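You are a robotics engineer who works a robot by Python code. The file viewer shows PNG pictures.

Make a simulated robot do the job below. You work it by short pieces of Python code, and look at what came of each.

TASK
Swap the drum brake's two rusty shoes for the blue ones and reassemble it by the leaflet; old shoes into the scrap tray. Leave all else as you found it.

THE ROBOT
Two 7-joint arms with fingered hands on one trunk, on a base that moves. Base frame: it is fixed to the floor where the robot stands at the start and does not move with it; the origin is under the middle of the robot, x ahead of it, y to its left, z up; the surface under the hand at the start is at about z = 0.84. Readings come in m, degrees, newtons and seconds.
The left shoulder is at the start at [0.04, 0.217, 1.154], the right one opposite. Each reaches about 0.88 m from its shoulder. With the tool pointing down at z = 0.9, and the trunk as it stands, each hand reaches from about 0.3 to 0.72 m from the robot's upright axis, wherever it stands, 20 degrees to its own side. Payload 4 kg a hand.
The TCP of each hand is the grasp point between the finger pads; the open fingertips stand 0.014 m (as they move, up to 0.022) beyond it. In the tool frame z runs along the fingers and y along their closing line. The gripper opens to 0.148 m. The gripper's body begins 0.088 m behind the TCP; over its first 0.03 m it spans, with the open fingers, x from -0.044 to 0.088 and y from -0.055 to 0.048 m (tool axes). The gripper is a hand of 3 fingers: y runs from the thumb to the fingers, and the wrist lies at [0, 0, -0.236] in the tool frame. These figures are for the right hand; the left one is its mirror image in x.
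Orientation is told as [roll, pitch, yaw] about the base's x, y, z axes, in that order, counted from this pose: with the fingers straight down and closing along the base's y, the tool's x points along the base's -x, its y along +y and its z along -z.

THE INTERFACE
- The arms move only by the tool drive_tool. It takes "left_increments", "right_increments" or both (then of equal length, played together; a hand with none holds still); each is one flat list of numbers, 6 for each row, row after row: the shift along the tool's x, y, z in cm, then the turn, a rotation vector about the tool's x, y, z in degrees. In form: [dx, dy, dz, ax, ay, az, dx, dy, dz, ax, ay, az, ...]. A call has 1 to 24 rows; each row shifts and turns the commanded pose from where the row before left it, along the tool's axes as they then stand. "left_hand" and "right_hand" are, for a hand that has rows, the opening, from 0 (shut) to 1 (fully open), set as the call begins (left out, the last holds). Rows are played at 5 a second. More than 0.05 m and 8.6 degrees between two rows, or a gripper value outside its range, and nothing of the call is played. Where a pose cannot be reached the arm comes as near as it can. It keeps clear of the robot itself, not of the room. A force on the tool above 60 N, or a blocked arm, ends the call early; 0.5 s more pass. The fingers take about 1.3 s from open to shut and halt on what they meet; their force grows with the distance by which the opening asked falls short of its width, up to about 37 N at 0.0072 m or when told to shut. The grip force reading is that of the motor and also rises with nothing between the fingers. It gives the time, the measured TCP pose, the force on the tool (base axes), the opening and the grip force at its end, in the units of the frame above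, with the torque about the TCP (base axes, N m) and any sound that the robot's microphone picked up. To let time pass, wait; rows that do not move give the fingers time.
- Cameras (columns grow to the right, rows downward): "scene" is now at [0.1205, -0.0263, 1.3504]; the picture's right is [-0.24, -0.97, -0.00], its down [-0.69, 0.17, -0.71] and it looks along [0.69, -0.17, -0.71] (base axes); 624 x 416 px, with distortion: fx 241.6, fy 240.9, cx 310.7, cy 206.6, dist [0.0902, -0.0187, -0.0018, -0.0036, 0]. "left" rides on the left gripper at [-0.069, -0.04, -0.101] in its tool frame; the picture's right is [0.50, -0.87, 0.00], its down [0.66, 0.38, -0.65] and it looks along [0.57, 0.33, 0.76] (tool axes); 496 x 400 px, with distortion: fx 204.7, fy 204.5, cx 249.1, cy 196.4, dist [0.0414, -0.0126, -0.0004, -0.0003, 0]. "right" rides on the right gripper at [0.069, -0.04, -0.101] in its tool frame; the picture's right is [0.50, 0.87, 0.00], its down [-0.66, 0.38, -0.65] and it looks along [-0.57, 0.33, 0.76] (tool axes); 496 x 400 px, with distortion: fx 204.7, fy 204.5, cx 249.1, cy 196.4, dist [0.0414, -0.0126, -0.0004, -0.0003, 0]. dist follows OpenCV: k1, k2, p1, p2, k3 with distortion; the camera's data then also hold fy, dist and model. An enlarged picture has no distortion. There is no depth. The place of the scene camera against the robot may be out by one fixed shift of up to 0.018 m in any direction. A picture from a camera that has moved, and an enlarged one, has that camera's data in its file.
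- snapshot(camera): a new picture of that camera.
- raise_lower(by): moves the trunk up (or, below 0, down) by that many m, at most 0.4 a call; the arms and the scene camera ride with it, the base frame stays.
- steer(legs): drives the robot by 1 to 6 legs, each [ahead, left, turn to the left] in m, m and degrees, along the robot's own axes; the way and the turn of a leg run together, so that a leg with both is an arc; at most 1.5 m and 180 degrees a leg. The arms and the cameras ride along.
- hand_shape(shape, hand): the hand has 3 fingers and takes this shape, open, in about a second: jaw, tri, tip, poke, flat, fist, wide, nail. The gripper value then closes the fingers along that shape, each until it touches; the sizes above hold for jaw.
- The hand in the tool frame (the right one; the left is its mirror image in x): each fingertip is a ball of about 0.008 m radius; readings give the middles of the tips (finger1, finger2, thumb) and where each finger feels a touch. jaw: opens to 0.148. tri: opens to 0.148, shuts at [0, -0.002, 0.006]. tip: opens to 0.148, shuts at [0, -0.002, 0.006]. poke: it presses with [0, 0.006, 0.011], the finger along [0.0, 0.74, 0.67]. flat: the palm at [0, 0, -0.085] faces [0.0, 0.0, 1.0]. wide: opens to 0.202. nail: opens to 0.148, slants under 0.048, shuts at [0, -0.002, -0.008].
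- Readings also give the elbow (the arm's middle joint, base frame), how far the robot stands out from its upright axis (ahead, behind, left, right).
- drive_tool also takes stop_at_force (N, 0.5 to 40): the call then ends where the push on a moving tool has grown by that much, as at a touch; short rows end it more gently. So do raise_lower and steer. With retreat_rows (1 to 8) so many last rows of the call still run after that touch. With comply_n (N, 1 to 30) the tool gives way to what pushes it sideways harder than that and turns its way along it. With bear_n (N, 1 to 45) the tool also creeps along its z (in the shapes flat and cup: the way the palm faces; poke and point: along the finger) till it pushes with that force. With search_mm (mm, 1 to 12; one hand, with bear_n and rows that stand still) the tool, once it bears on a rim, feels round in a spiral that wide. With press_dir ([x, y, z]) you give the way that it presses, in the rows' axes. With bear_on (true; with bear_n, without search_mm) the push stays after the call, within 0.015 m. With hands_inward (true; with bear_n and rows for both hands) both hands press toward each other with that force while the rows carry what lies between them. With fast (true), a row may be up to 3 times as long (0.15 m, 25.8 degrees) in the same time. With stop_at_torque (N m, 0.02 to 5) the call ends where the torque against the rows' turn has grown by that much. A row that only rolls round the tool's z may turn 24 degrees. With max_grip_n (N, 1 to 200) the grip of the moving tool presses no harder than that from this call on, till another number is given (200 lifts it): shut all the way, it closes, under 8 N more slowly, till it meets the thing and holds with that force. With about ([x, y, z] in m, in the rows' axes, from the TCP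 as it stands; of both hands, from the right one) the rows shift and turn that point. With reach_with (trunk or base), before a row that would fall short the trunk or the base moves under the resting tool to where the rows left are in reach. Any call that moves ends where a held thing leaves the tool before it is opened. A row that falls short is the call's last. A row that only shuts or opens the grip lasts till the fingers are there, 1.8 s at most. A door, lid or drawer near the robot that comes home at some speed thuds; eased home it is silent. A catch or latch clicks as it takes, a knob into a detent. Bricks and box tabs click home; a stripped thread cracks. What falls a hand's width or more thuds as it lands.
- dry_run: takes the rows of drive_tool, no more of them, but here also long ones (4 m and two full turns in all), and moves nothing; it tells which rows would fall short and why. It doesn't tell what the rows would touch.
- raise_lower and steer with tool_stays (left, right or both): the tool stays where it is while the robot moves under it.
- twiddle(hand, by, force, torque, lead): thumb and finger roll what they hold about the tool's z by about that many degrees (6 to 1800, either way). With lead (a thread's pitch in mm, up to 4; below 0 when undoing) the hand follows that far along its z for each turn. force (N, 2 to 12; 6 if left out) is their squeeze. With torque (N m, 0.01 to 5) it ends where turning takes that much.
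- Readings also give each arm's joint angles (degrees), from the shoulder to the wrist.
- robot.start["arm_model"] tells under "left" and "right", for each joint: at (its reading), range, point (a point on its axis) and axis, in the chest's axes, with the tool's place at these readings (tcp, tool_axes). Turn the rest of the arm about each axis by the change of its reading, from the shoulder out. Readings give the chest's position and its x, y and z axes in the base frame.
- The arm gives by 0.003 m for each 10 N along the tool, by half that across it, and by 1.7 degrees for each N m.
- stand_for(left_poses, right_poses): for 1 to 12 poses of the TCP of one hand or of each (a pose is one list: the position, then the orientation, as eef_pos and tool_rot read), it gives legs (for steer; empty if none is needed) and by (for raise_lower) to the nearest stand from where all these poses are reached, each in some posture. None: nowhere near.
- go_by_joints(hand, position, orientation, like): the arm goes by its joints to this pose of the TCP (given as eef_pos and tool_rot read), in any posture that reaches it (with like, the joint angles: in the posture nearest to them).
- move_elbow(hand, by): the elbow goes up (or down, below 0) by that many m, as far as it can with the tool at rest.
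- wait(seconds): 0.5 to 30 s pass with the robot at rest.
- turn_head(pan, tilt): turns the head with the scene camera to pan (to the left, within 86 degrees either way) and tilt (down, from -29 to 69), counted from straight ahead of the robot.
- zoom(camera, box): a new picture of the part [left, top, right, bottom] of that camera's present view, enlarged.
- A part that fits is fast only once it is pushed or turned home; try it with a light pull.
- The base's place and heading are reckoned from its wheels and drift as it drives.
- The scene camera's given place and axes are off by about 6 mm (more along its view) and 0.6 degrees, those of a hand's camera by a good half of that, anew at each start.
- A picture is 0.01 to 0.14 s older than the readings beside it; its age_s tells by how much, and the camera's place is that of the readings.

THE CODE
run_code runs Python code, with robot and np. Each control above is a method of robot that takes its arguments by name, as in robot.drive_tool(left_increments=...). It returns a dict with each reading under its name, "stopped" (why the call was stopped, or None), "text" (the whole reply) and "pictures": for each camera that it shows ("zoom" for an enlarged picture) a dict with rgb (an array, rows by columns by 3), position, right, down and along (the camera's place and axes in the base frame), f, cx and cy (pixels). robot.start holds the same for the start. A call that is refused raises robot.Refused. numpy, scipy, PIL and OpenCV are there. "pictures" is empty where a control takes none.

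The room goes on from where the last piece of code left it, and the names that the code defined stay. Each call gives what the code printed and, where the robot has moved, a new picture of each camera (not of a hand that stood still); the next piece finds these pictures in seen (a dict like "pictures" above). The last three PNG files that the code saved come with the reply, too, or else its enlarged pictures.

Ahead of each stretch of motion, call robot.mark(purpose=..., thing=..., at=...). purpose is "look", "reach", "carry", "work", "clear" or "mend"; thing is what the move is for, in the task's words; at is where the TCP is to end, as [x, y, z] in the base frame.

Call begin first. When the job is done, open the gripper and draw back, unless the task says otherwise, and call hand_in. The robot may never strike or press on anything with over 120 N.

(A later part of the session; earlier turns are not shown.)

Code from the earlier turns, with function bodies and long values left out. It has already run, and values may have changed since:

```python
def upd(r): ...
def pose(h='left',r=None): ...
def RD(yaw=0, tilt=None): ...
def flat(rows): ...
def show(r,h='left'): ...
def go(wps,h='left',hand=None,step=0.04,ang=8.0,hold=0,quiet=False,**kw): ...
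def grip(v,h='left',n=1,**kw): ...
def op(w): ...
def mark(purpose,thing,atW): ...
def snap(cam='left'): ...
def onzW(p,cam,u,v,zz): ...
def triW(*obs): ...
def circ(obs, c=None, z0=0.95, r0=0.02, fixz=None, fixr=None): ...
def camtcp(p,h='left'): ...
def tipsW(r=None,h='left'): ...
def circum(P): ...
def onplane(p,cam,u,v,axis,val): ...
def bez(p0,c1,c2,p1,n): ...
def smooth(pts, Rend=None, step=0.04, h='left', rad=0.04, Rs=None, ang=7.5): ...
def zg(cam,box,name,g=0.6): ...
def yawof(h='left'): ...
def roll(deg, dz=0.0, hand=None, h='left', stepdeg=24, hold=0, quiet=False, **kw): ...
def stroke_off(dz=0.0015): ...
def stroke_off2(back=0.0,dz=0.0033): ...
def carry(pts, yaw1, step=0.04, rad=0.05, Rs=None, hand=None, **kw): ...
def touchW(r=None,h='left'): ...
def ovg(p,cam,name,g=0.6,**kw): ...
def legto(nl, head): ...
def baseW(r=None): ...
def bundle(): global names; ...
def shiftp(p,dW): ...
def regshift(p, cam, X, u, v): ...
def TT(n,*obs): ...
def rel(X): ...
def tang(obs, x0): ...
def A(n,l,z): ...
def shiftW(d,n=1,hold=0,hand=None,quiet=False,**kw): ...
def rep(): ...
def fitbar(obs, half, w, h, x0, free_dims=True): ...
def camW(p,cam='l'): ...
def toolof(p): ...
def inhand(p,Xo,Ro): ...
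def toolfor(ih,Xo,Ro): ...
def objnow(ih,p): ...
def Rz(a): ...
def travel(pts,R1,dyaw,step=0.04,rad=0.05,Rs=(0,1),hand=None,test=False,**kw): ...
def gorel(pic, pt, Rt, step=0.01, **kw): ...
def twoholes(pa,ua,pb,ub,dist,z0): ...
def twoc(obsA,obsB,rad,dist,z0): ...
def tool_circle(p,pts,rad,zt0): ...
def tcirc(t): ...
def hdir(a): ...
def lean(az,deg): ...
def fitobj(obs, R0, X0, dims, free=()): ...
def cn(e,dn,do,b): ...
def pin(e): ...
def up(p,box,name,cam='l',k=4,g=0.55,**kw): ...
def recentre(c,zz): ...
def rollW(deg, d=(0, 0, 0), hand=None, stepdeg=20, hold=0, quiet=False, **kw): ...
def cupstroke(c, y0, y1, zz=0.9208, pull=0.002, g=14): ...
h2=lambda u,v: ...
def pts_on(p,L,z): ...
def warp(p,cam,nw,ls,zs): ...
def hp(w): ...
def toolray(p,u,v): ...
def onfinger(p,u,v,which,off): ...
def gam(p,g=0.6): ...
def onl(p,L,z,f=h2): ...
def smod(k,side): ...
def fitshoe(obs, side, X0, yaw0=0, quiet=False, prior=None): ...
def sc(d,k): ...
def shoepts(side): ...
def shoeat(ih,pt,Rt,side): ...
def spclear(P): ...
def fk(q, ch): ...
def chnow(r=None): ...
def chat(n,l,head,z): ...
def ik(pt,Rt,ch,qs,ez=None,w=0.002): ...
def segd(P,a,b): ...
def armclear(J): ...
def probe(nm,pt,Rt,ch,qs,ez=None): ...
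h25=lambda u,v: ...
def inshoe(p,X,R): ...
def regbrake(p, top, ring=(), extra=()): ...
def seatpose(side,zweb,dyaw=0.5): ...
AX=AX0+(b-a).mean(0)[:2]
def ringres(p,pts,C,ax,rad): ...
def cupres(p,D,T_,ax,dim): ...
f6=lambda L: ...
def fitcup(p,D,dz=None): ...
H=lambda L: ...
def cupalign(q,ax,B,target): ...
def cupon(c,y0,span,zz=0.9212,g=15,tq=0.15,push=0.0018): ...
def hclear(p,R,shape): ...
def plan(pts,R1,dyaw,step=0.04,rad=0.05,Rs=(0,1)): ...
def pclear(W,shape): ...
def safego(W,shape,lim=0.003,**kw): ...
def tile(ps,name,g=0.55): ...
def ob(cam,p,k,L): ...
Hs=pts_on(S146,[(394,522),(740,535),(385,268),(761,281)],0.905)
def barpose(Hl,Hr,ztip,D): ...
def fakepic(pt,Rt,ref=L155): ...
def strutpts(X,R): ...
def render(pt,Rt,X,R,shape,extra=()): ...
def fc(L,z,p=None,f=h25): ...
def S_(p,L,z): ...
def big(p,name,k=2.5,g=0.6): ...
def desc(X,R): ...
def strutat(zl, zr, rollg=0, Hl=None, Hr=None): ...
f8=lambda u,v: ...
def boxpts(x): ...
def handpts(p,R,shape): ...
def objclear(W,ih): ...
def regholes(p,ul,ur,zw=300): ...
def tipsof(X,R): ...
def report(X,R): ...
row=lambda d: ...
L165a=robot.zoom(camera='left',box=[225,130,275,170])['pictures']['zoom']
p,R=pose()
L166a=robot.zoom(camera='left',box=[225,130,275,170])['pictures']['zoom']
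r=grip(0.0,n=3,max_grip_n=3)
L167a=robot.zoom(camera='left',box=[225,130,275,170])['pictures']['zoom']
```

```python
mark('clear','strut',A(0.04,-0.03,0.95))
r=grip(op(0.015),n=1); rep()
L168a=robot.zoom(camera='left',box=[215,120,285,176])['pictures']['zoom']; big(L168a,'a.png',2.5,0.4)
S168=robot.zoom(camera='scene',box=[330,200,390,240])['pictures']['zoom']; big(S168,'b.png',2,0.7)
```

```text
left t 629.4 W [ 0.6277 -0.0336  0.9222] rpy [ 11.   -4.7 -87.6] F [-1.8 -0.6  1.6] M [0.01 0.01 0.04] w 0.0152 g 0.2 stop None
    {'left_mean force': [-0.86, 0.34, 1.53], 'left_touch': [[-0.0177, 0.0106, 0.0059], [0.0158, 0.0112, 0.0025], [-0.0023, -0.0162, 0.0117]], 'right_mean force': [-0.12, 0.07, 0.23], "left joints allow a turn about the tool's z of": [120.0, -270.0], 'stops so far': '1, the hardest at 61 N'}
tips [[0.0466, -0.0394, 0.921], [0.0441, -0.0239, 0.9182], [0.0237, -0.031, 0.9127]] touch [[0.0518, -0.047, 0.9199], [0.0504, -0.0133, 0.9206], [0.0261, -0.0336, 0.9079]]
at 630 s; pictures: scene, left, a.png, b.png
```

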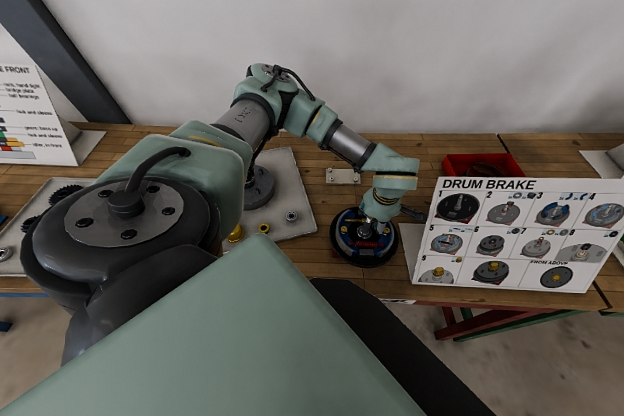

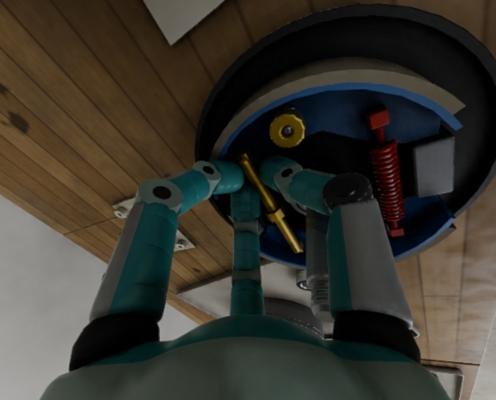

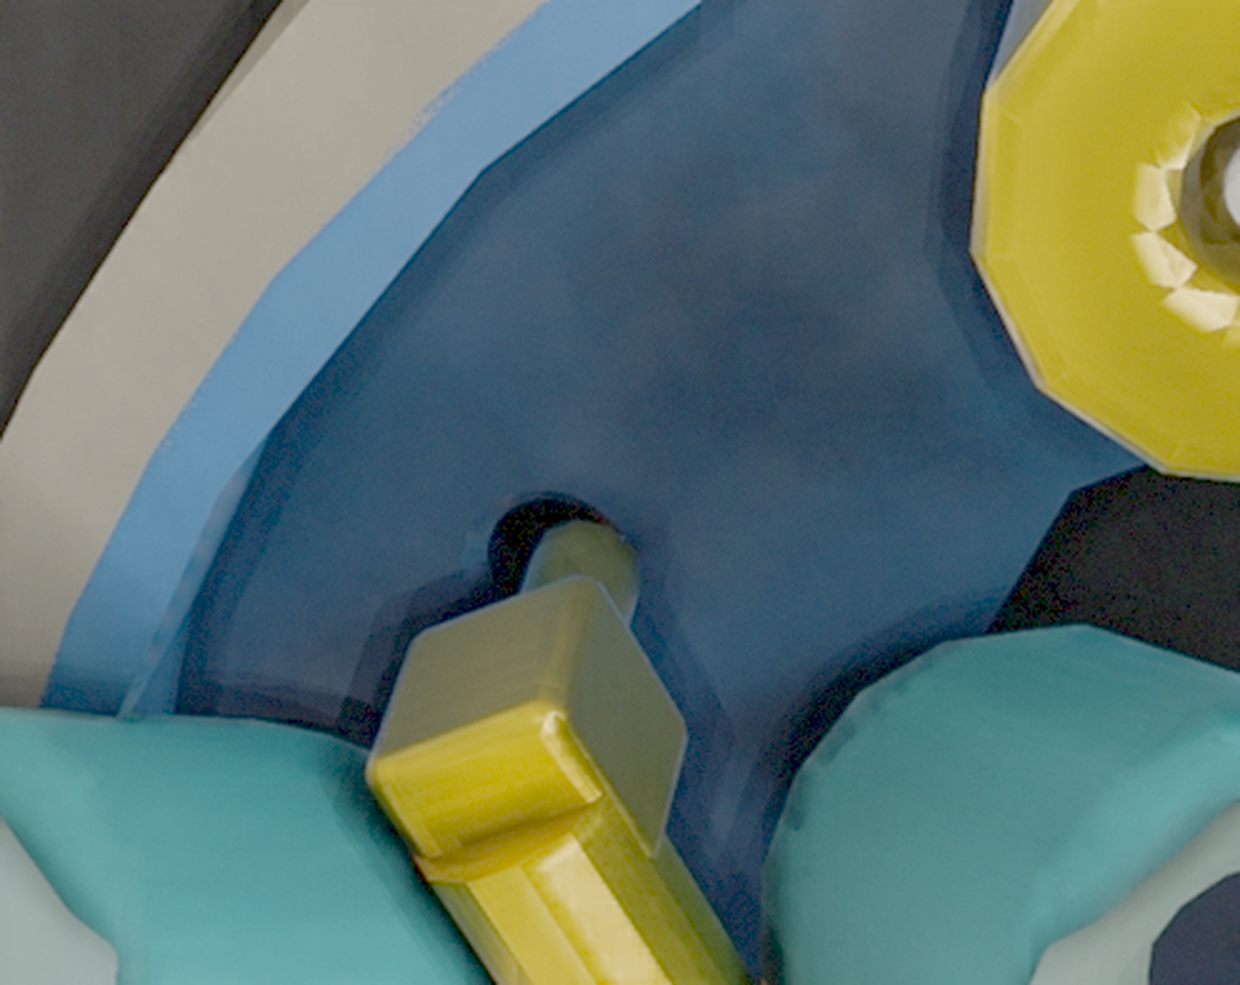

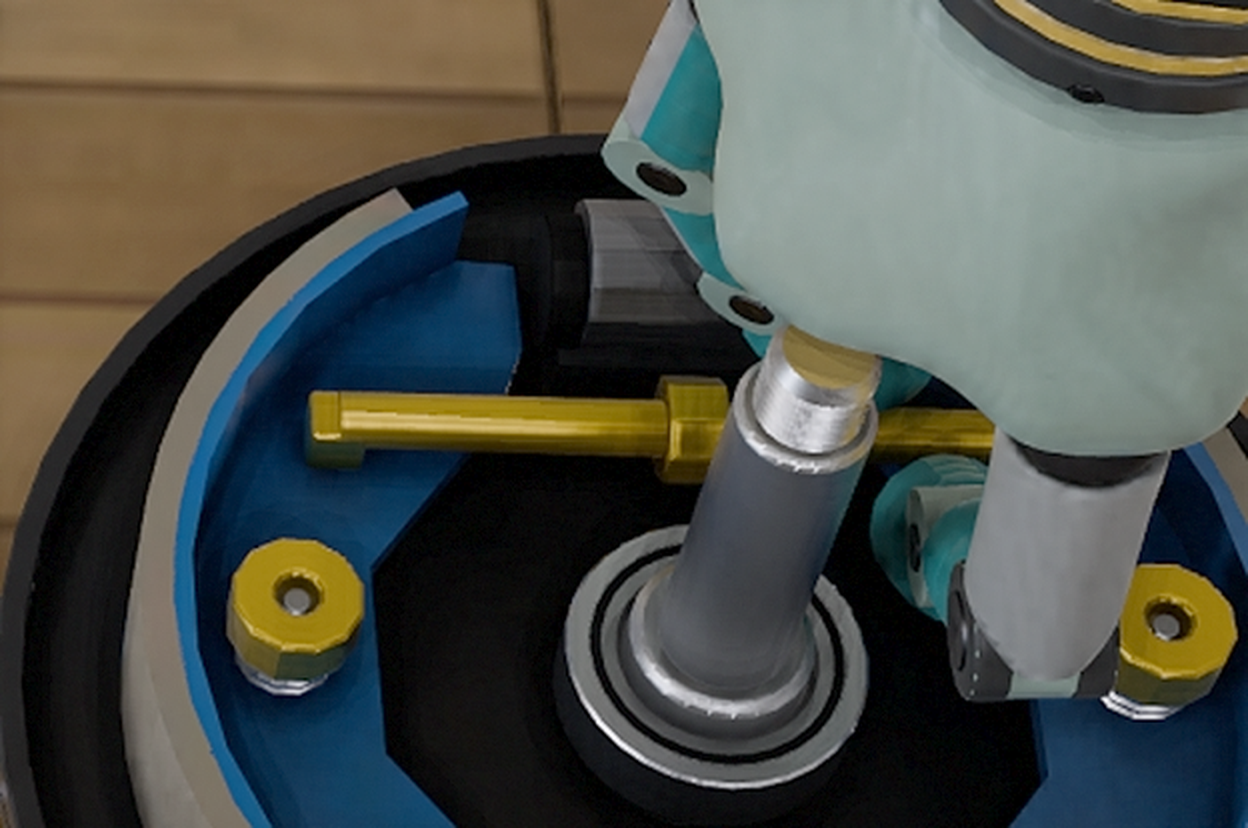

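```python
mark('mend','strut',A(0.040,-0.029,0.921))
p,R=pose()
r=upd(robot.drive_tool(left_increments=flat([row([0,0,0.0022]),row([0.0003,0,0.002])]))); show(r); rep()
r=grip(0.0,n=2,max_grip_n=2.5); rep()
L169a=robot.zoom(camera='left',box=[215,120,285,176])['pictures']['zoom']; big(L169a,'a.png',2.5,0.4)
S169=robot.zoom(camera='scene',box=[330,200,390,240])['pictures']['zoom']; big(S169,'b.png',2,0.7)
```

```text
left t 630.8 W [ 0.6277 -0.0336  0.9251] rpy [ 11.   -4.7 -87.6] F [-1.2  0.3  1.4] M [-0.01 -0.01  0.01] w 0.0124 g 0.1 stop None
    {'left_touch': [[-0.0181, 0.0105, 0.0094], [0.0184, 0.0143, 0.0055], None], "left joints allow a turn about the tool's z of": [120.0, -270.0], 'stops so far': '1, the hardest at 61 N'}
tips [[0.0474, -0.0409, 0.9226], [0.0475, -0.0215, 0.9198], [0.0258, -0.0309, 0.9157]] touch [[0.0524, -0.0476, 0.9194], [0.0539, -0.0108, 0.9209]]
left t 631.8 W [ 0.6279 -0.0337  0.9257] rpy [ 10.9  -4.7 -87.6] F [-1.5  0.8  1.3] M [0.   0.08 0.01] w 0.0047 g 2.4 stop None
    {'left_mean force': [-0.37, 0.6, 1.14], 'left_touch': [None, None, [0.0001, -0.0092, 0.0098]], 'right_mean force': [0.18, -0.17, -0.15], "left joints allow a turn about the tool's z of": [120.0, -270.0], 'stops so far': '1, the hardest at 61 N'}
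tips [[0.0438, -0.0371, 0.9211], [0.0442, -0.0245, 0.9188], [0.0273, -0.0312, 0.9177]] touch [[0.0326, -0.0308, 0.9144]]
at 632 s; pictures: scene, left, a.png, b.png
```

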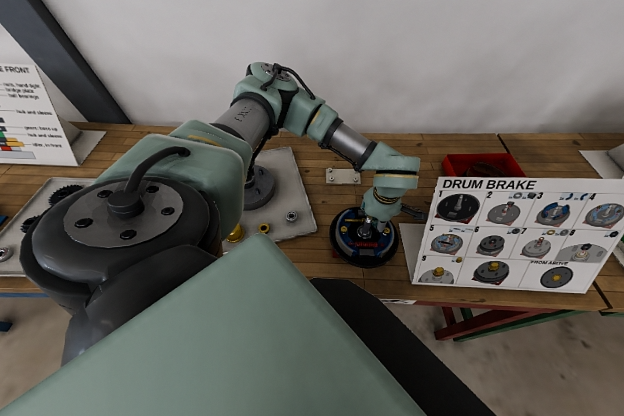

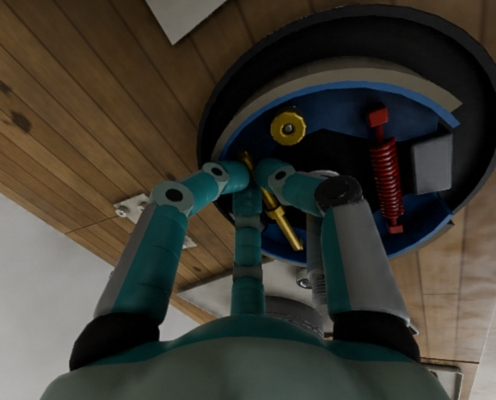

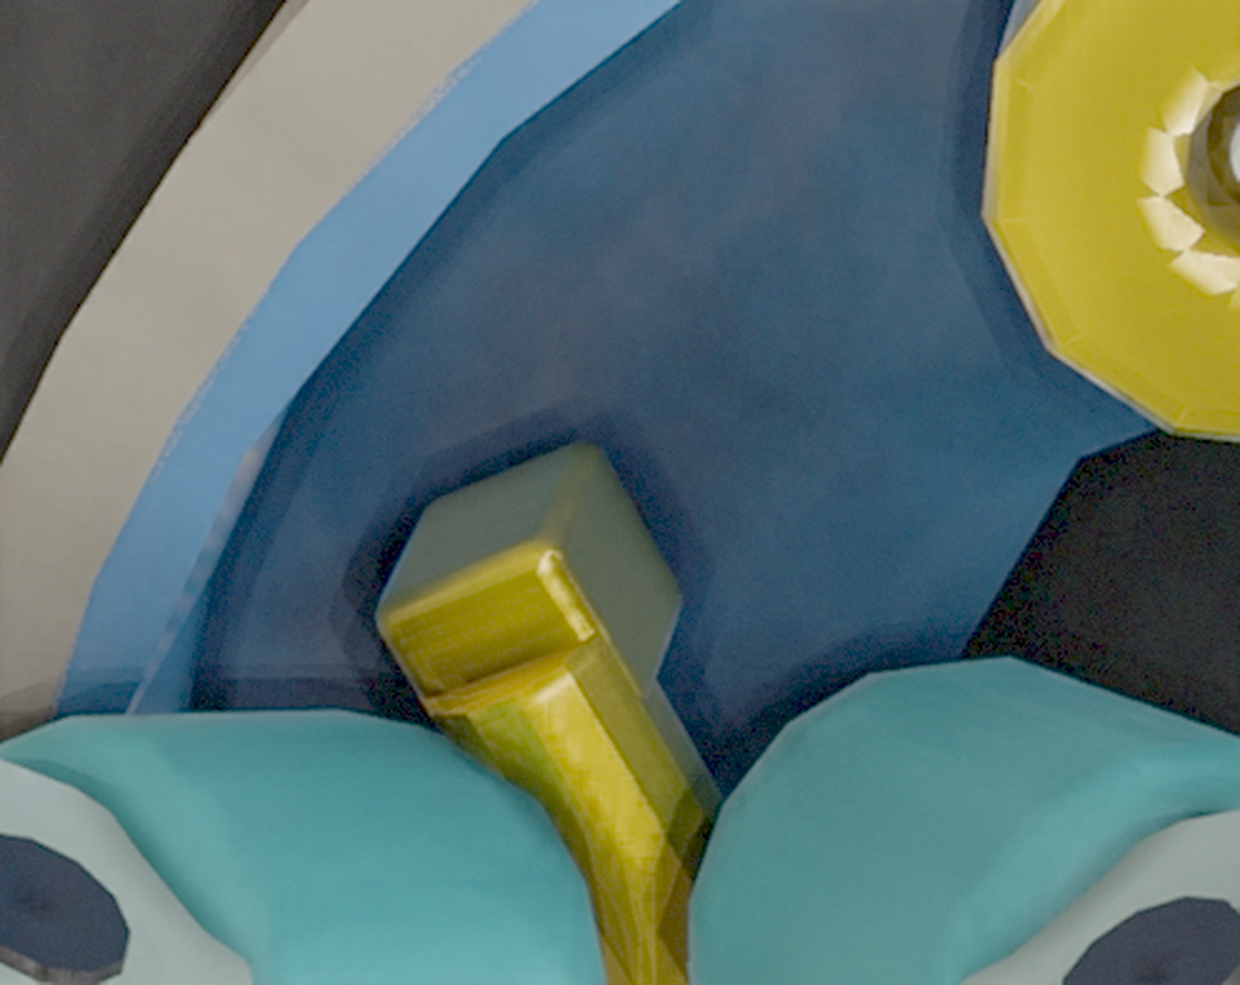

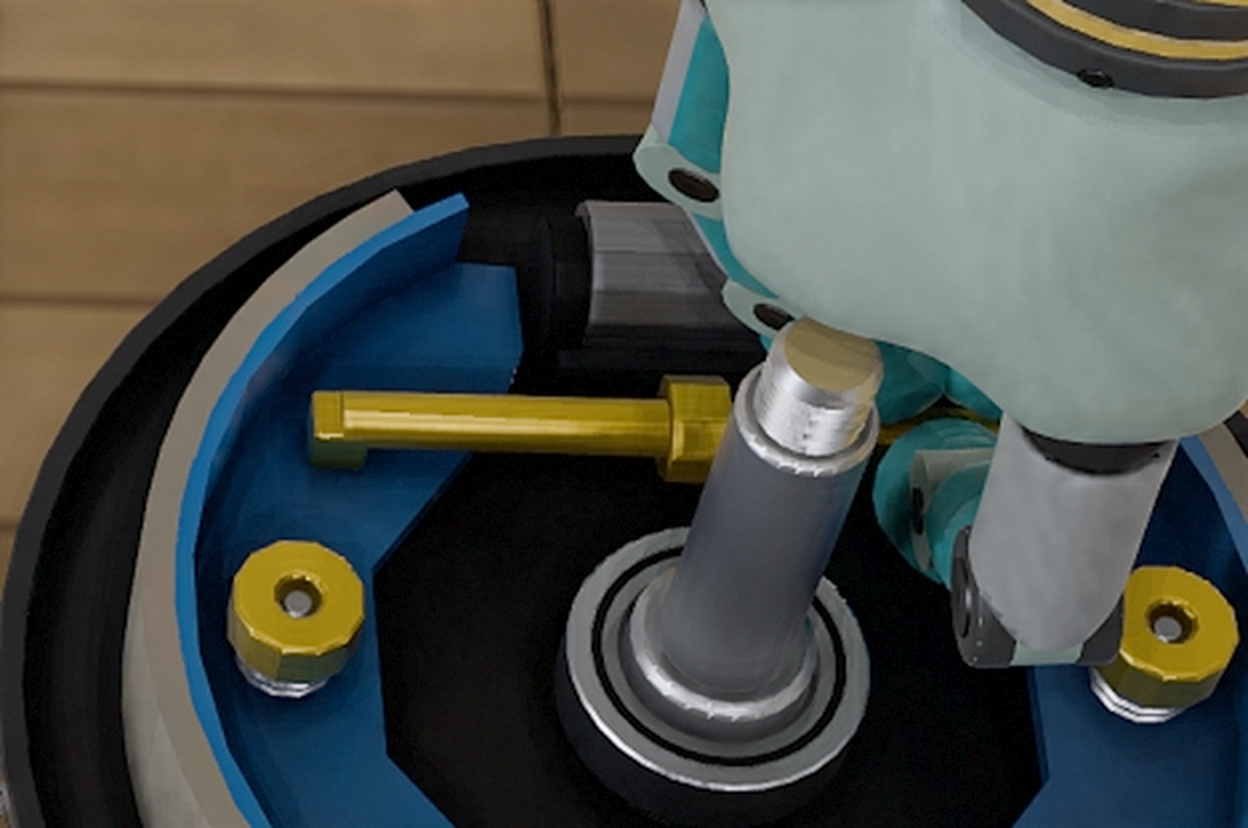

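```python
mark('work','strut',A(0.040,-0.029,0.922))
r=upd(robot.drive_tool(left_increments=[0]*18,bear_n=12,press_dir=list(pose()[1].T@np.array([0,0,-1.])))); show(r); rep()
L170a=robot.zoom(camera='left',box=[215,120,285,176])['pictures']['zoom']; big(L170a,'a.png',2.5,0.4)
S170=robot.zoom(camera='scene',box=[330,200,390,240])['pictures']['zoom']; big(S170,'b.png',2,0.7)
```

```text
left t 632.6 W [ 0.6284 -0.0364  0.9247] rpy [ 11.2  -5.  -87.6] F [-1.2  2.2  8.9] M [ 0.01  0.02 -0.04] w 0.0055 g 2.5 stop None
    {'left_mean force': [-0.41, 1.74, 6.12], 'left_touch': [None, [0.0035, 0.0011, 0.0068], [0.0008, -0.0087, 0.0093]], 'right_mean force': [0.08, -0.07, -0.02], "left joints allow a turn about the tool's z of": [120.0, -270.0], 'stops so far': '1, the hardest at 61 N'}
tips [[0.0452, -0.0389, 0.9198], [0.0445, -0.0272, 0.9182], [0.0283, -0.0333, 0.9175]] touch [[0.0425, -0.0293, 0.918], [0.0335, -0.0327, 0.9139]]
at 633 s; pictures: scene, a.png, b.png
```

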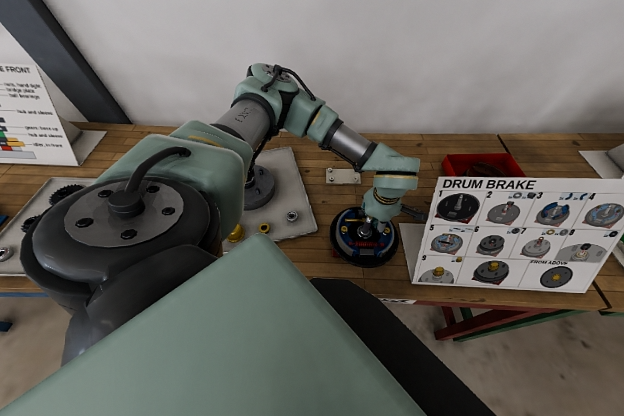

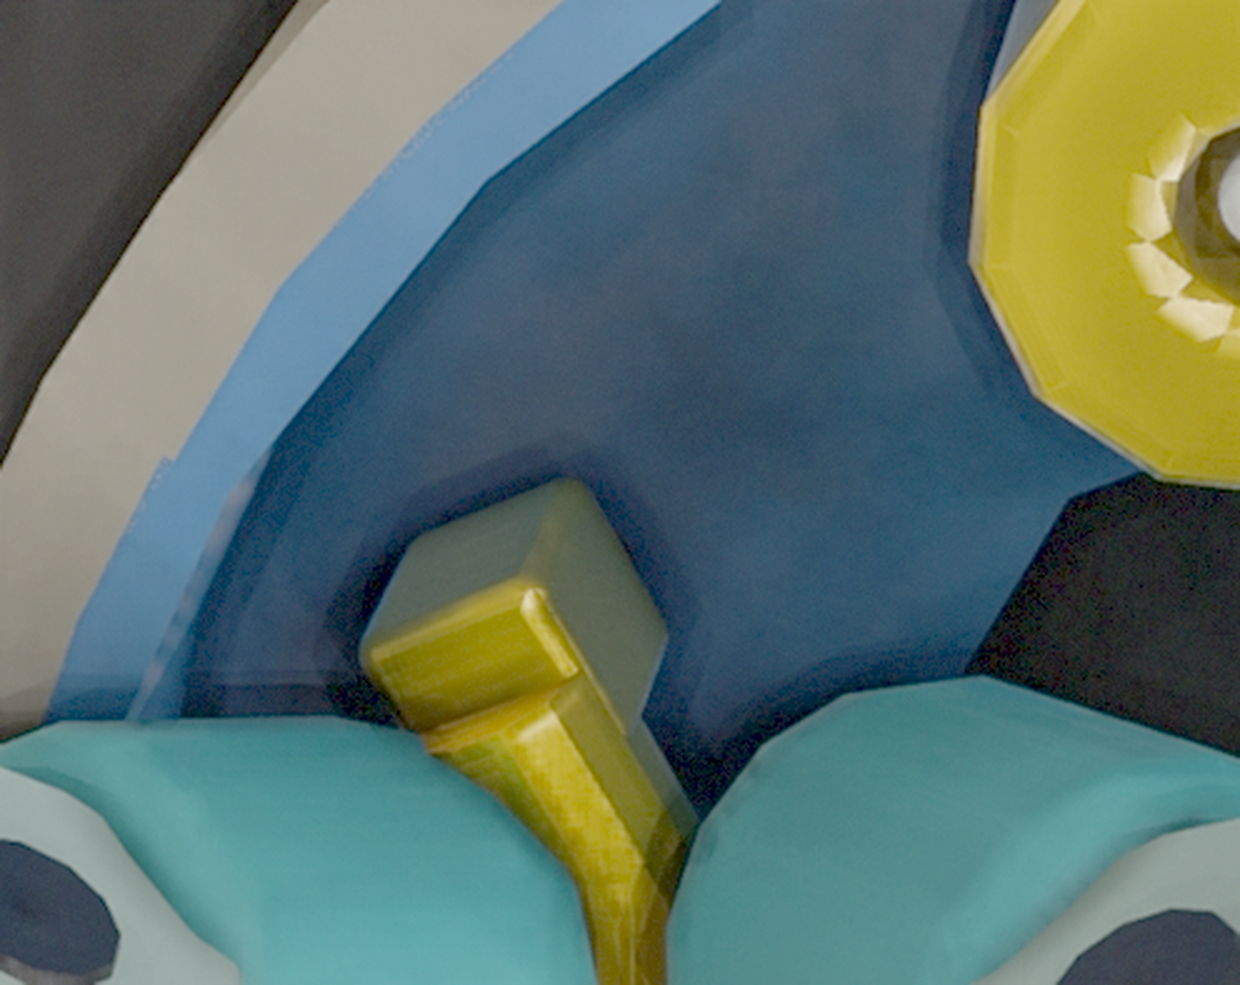

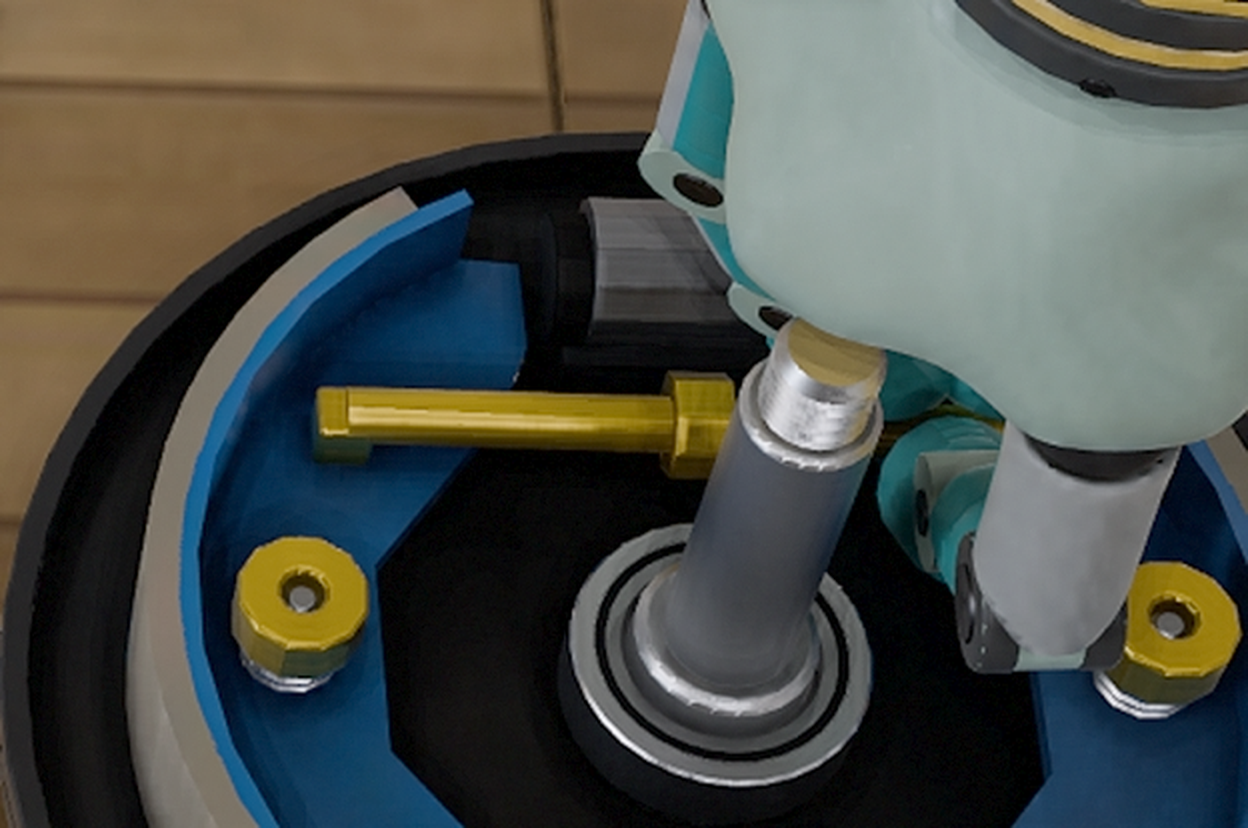

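```python
p,R=pose()
mark('clear','strut',np.r_[p[:2],0.99])
W=plan([p+[0,0.003,0.012],p+[0.002,0.006,0.04],p+[0.012,0.012,0.075]],R,0,step=0.02,rad=0.01)
r=safego(W,'jawS',0.002)
hubc=np.array([0.7708,0.3690])
hov=np.r_[hubc,0.936]
mark('reach','drum',np.r_[hubc,0.9005])
W=plan([np.array([0.675,0.03,1.02]),np.array([0.76,0.33,1.0]),hov+[0,0,0.025],hov],RD(-88),0,step=0.04,rad=0.04,Rs=(0.1,0.8))
r=safego(W,'jaw68',0.003,hand=op(0.068),hold=1); rep()
L171=snap('left'); big(L171,'a.png',2.5)
S171=robot.zoom(camera='scene',box=[326,203,404,255])['pictures']['zoom']; big(S171,'b.png',2,0.7)
```

```text
clear (array([0.0055, 0.012 ]), array([2, 0]), 5)
left t 633.8 W [ 0.6306 -0.0302  0.9474] rpy [ 11.   -4.7 -87.6] F [-0.7  0.3  0.8] M [ 0.03  0.01 -0.02] w 0.0 g 2.7 stop stopped in row 4 (left hand): the held thing left the tool; the commanded pose is now the measured one
    {"left joints allow a turn about the tool's z of": [120.0, -270.0], 'stops so far': '1, the hardest at 61 N', 'stopped in row 4 (left hand)': 'the held thing left the tool; the commanded pose is now the measured one'}
clear (array([-0.0103,  0.0231]), array([1, 0]), 14)
NOT MOVED
tips [[0.0474, -0.034, 0.9423], [0.0478, -0.0205, 0.9398], [0.0351, -0.0266, 0.9392]] touch []
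at 634 s; pictures: scene, left, a.png, b.png
```

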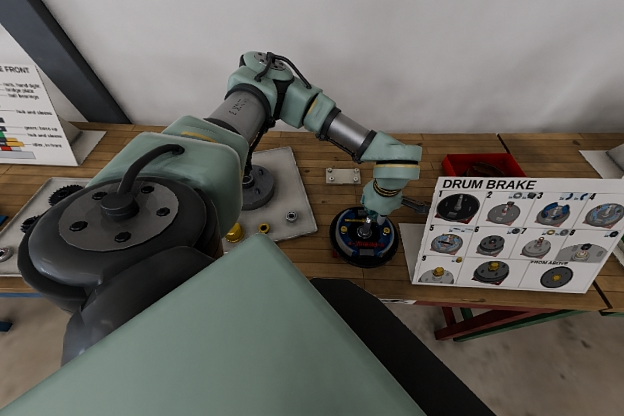

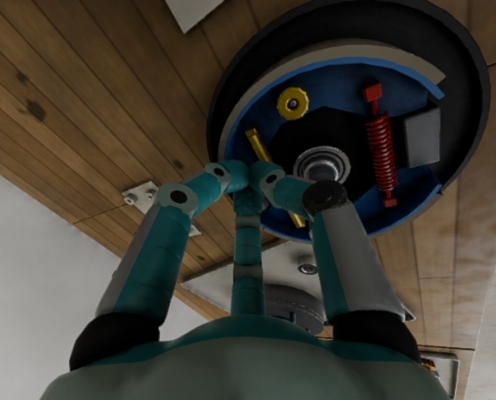

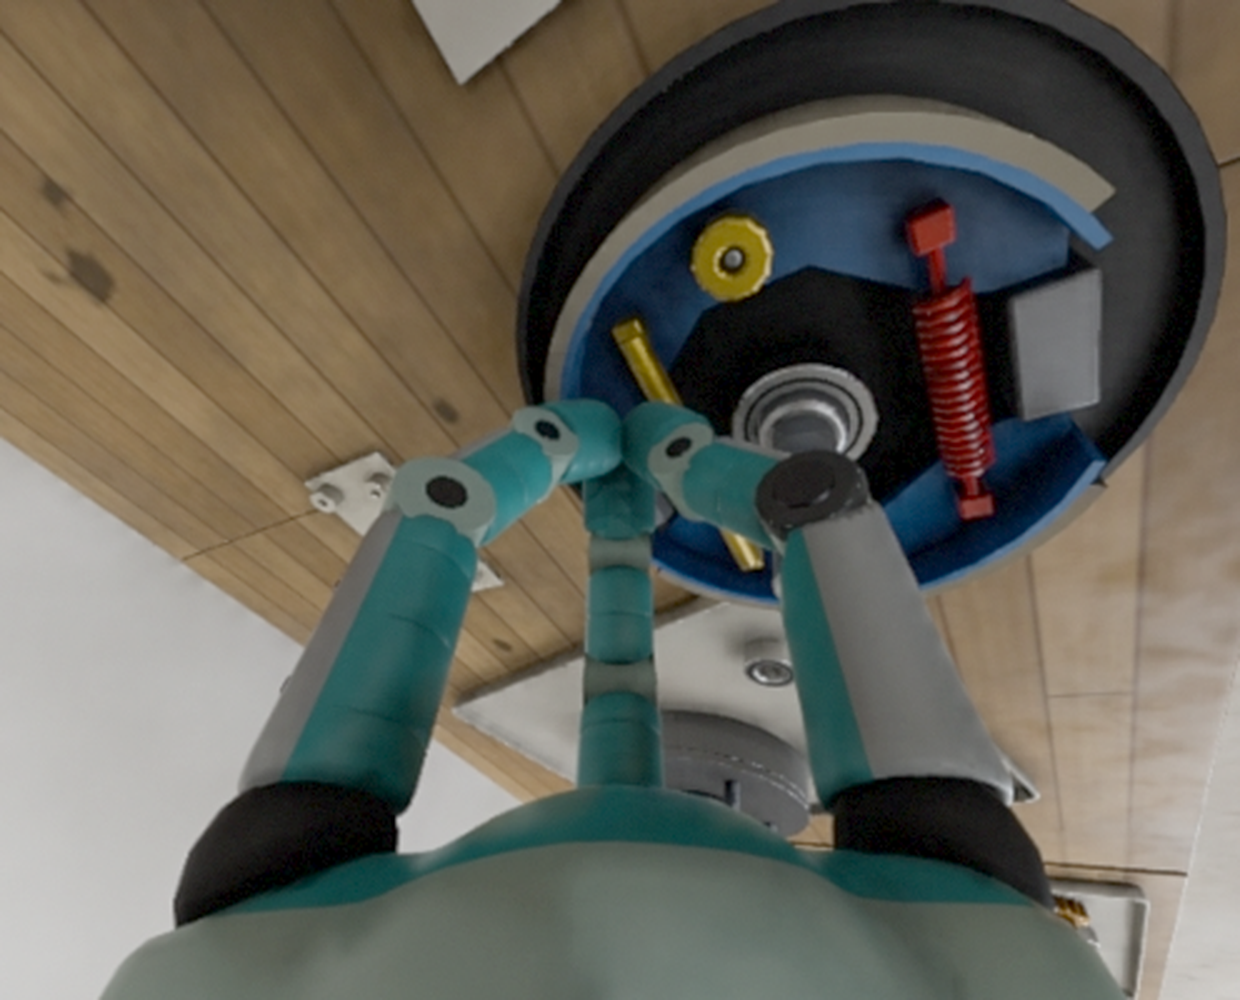

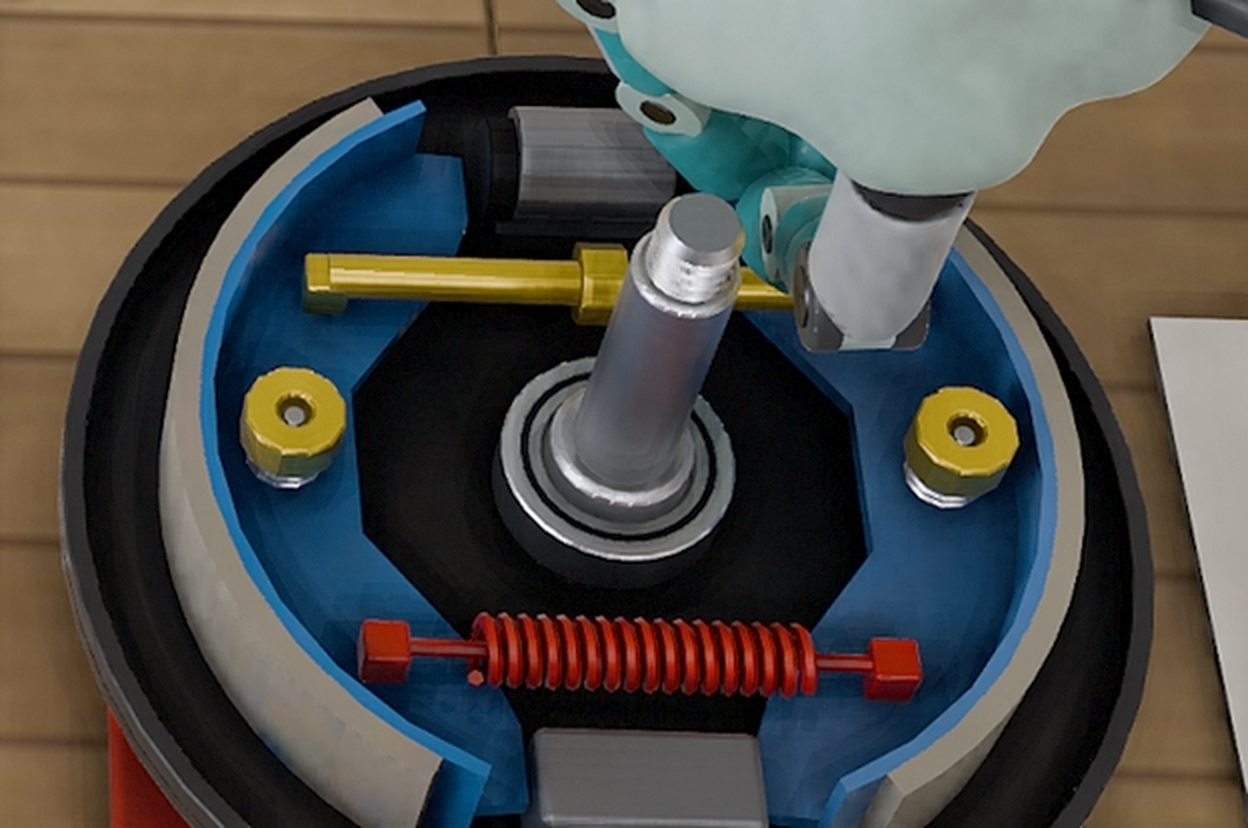

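```python
p,R=pose()
hubc=np.array([0.7708,0.3690]); hov=np.r_[hubc,0.936]
mark('reach','drum',np.r_[hubc,0.9005])
W=plan([p+[0.004,0.0,0.03],p+[0.03,0.005,0.065],np.array([0.70,0.08,1.02]),np.array([0.76,0.33,1.0]),hov+[0,0,0.025],hov],RD(-88),0,step=0.035,rad=0.025,Rs=(0.2,0.85))
print(pclear(W,'jawS'),pclear(W,'jaw68'))
k=3
c1=pclear(W[:k],'jawS'); print(c1, [hclear(w[0],w[1],'jaw68') for w in W[:6]])
if c1[0].min()>0.003 and min(min(hclear(w[0],w[1],'jaw68')) for w in W[1:])>0.002:
    r=go(W,ang=8.55,hand=op(0.068),hold=1); rep()
    L171=snap('left'); big(L171,'a.png',2.5)
    S171=robot.zoom(camera='scene',box=[326,203,404,255])['pictures']['zoom']; big(S171,'b.png',2,0.7)
```

```text
(array([0.0049, 0.0212]), array([0, 0]), 16) (array([0.0081, 0.0212]), array([1, 0]), 16)
(array([0.0049, 0.0212]), array([0, 0]), 3) [(np.float64(0.0103), np.float64(0.024)), (np.float64(0.0113), np.float64(0.0275)), (np.float64(0.0232), np.float64(0.0407)), (np.float64(0.0405), np.float64(0.0683)), (np.float64(0.0684), np.float64(0.1001)), (np.float64(0.0987), np.float64(0.1331))]
left t 638.3 W [0.7704 0.3689 0.9351] rpy [  0.2  -0.3 -87.9] F [1.4 0.4 0. ] M [-0.01 -0.03  0.02] w 0.0672 g 0.0 stop None
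    {"left joints allow a turn about the tool's z of": [20.0, -320.0], 'stops so far': '1, the hardest at 61 N'}
tips [[0.2036, 0.3373, 0.9299], [0.2022, 0.4108, 0.929], [0.1399, 0.3718, 0.9296]] touch []
at 638 s; pictures: scene, left, a.png, b.png
```

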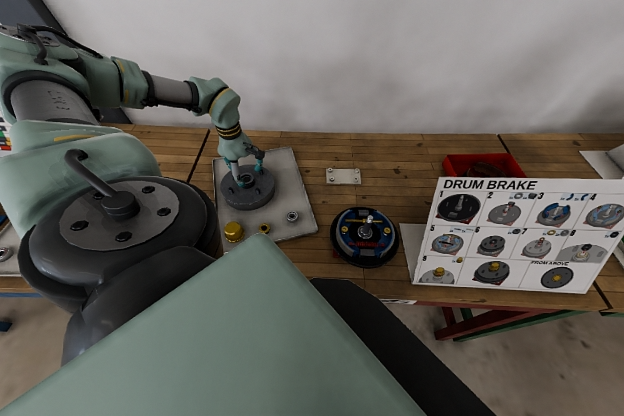

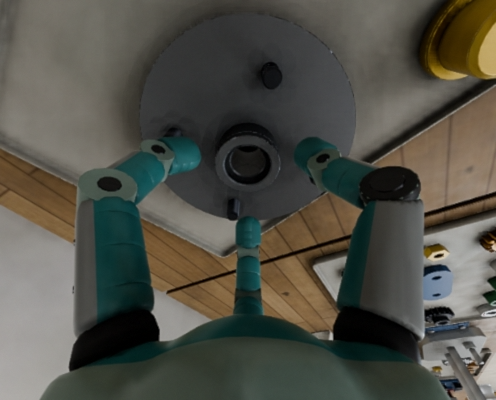

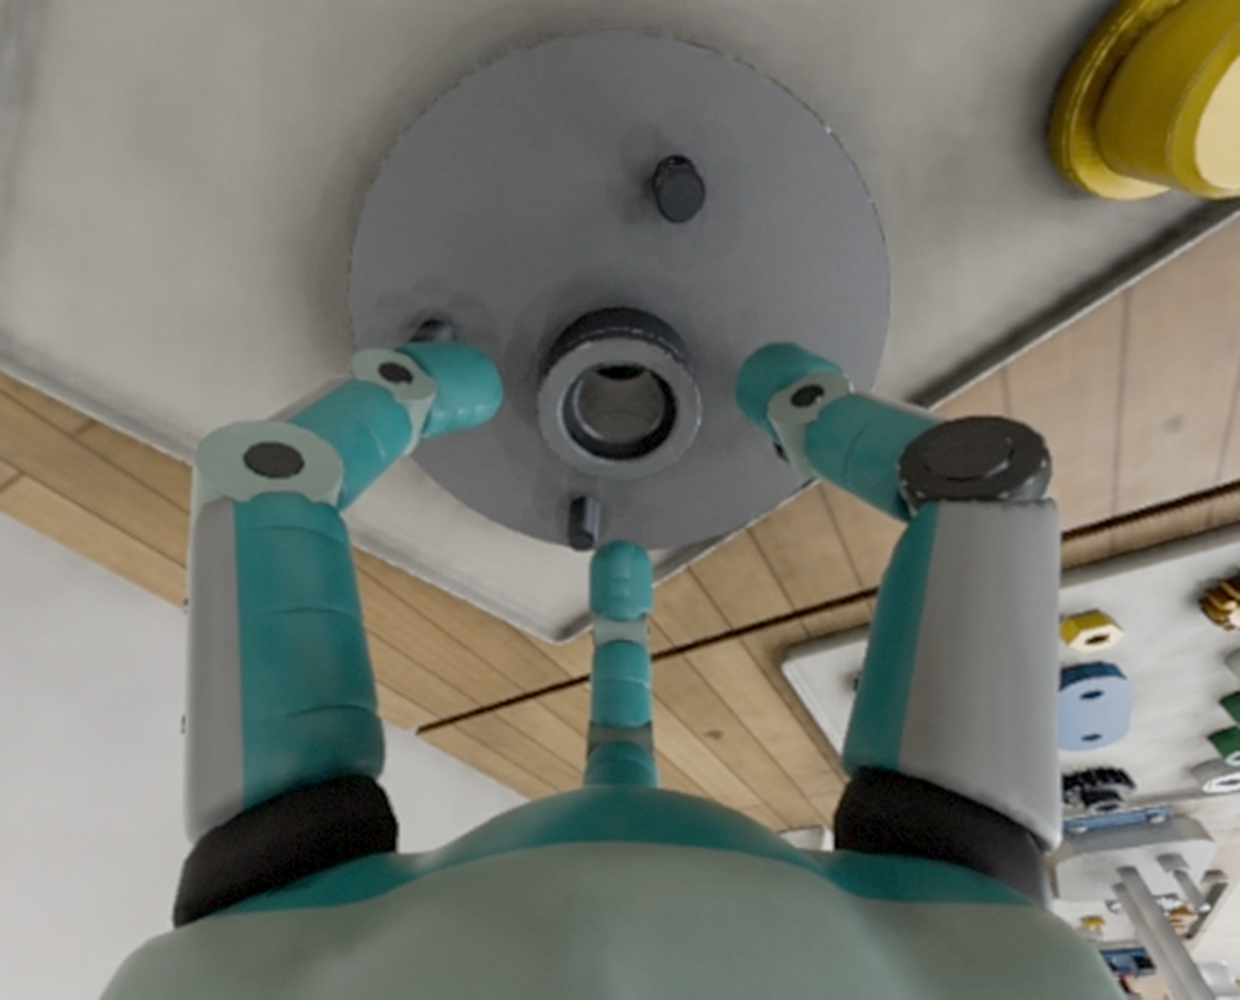

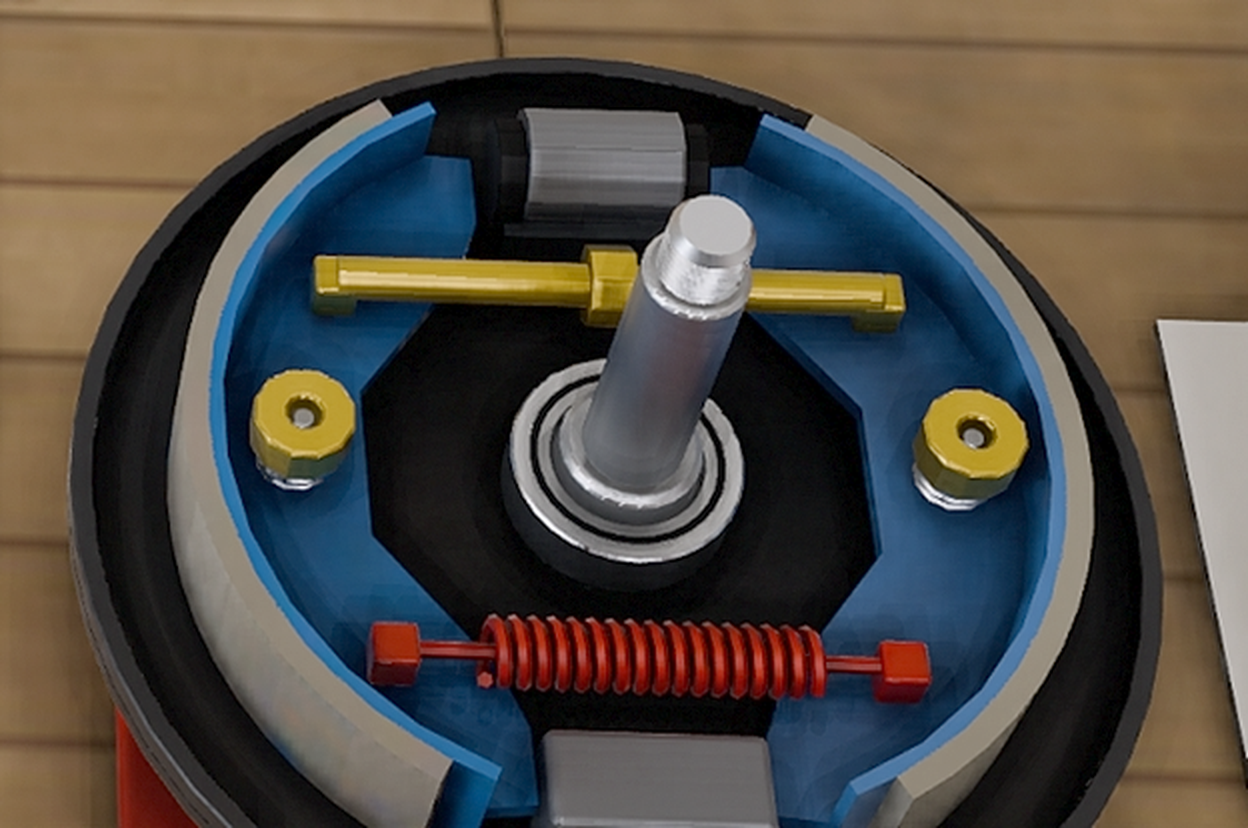

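```python
qs_=shiftp(S171,regshift(S171,'s',A(0,0,0.9865),*h2(716,224))); print(regshift(S171,'s',A(0,0,0.9865),*h2(716,224)))
def on2(p,L,z): return np.array([onzW(p,'s',*h2(*uv),z) for uv in L])
print('strut block near-bottom edges',rel(on2(qs_,[(334,315),(875,332)],0.905)), 'holes',rel(Hs[2]),rel(Hs[3]))
print('spring block near-bottom edges',rel(on2(qs_,[(391,686),(899,704)],0.905)), rel(Hs[0]),rel(Hs[1]))
P=on2(qs_,[(381,100),(290,165),(222,250),(186,360),(190,480),(240,600),(330,700),(447,765),(813,116),(905,165),(1010,265),(1075,380),(1092,490),(1060,620),(990,720),(900,778)],0.920)
print(np.linalg.norm(P[:,:2]-AX,axis=1).round(4))
print('ring',circ([('s',qs_,[h2(*uv) for uv in [(510,450),(744,470),(630,562),(545,535),(715,530),(560,375),(722,410)]])],fixz=0.9095),AX)
print('hub',fc([(538,410),(702,410),(620,476),(620,338),(560,362),(680,362),(562,457),(680,457)],0.905,L171))
print('drum',fc([(348,290),(380,168),(480,66),(610,33),(760,70),(860,170),(889,290),(810,480),(520,533)],0.881,L171))
print(toolof(L171)[0])
```

```text
[ 0.0006 -0.0004  0.0005]
strut block near-bottom edges [[ 0.0301  0.0506  0.905 ]
 [ 0.0319 -0.0475  0.905 ]] holes [0.0338 0.0512 0.905 ] [ 0.0351 -0.0478  0.905 ]
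spring block near-bottom edges [[-0.044   0.043   0.905 ]
 [-0.0426 -0.0435  0.905 ]] [-0.0402  0.0426  0.905 ] [-0.0391 -0.043   0.905 ]
[0.0802 0.0796 0.0797 0.0796 0.0797 0.0792 0.0778 0.0748 0.0779 0.0787 0.0786 0.0784 0.0773 0.0756 0.075  0.0739]
ring {'z': 0.9095, 'r': np.float64(0.0205), 'c': array([ 0.5881, -0.0033]), 'rms': np.float64(0.7)} [ 0.5882 -0.0041]
hub {'z': 0.905, 'r': np.float64(0.0247), 'c': array([0.7717, 0.3689]), 'rms': np.float64(0.41)}
drum {'z': 0.881, 'r': np.float64(0.0869), 'c': array([0.7719, 0.369 ]), 'rms': np.float64(0.34)}
[0.7722 0.3691 0.9338]
at 638 s; pictures: none, as the robot has not moved
```

```python
r=shiftW([-0.0004,-0.0001,-0.0345],n=5,stop_at_force=5); rep()
if not r['stopped']:
    r=grip(0.0,n=2,max_grip_n=200); rep()
    mark('carry','drum',A(0,0,0.953))
    r=shiftW([0,0,0.03],n=4,hold=2); rep()
    L172=snap('left'); big(L172,'a.png',2.5)
    S172=robot.zoom(camera='scene',box=[205,145,301,209])['pictures']['zoom']; big(S172,'b.png',2,0.7)
```

```text
left t 640.2 W [0.7713 0.3678 0.9022] rpy [  0.3  -0.4 -87.8] F [ 0.4 -0.5  0.6] M [-0.05  0.03  0.04] w 0.0672 g 0.1 stop None
    {"left joints allow a turn about the tool's z of": [20.0, -320.0], 'stops so far': '1, the hardest at 61 N'}
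tips [[0.2046, 0.3362, 0.8971], [0.2031, 0.4097, 0.8961], [0.1408, 0.3706, 0.8966]] touch []
left t 641.8 W [0.7706 0.3682 0.9004] rpy [  0.1  -0.3 -87.6] F [-2.3 -1.2 -0.4] M [ 0.06 -0.04  0.11] w 0.0439 g 36.8 stop None
    {'left_mean force': [-0.77, 0.14, 0.23], 'left_touch': [[-0.0205, 0.0123, 0.0052], [0.0229, 0.0137, 0.0045], [0.0013, -0.0236, 0.0051]], 'right_mean force': [0.04, -0.16, 0.05], "left joints allow a turn about the tool's z of": [20.0, -320.0], 'stops so far': '1, the hardest at 61 N'}
tips [[0.1973, 0.3474, 0.8949], [0.1973, 0.4001, 0.8954], [0.1546, 0.3709, 0.8951]] touch [[0.1956, 0.3522, 0.8953], [0.1951, 0.3956, 0.8958], [0.1588, 0.3725, 0.8953]]
left t 643.3 W [0.771  0.372  0.9298] rpy [  0.   -0.4 -87.8] F [  0.1  -0.5 -24.1] M [-0.04  0.08  0.04] w 0.043 g 37.0 stop None
    {'left_mean force': [-0.44, 0.18, -23.13], 'left_touch': [[-0.0211, 0.0126, 0.0054], [0.0216, 0.0151, 0.0062], [0.0007, -0.0223, 0.0053]], 'right_mean force': [0.33, 0.14, -0.01], "left joints allow a turn about the tool's z of": [20.0, -320.0], 'stops so far': '1, the hardest at 61 N'}
tips [[0.1976, 0.3512, 0.9243], [0.1993, 0.4025, 0.9243], [0.1559, 0.3746, 0.9247]] touch [[0.1962, 0.3554, 0.9245], [0.1971, 0.3982, 0.9234], [0.1605, 0.3759, 0.9245]]
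at 643 s; pictures: scene, left, a.png, b.png
```

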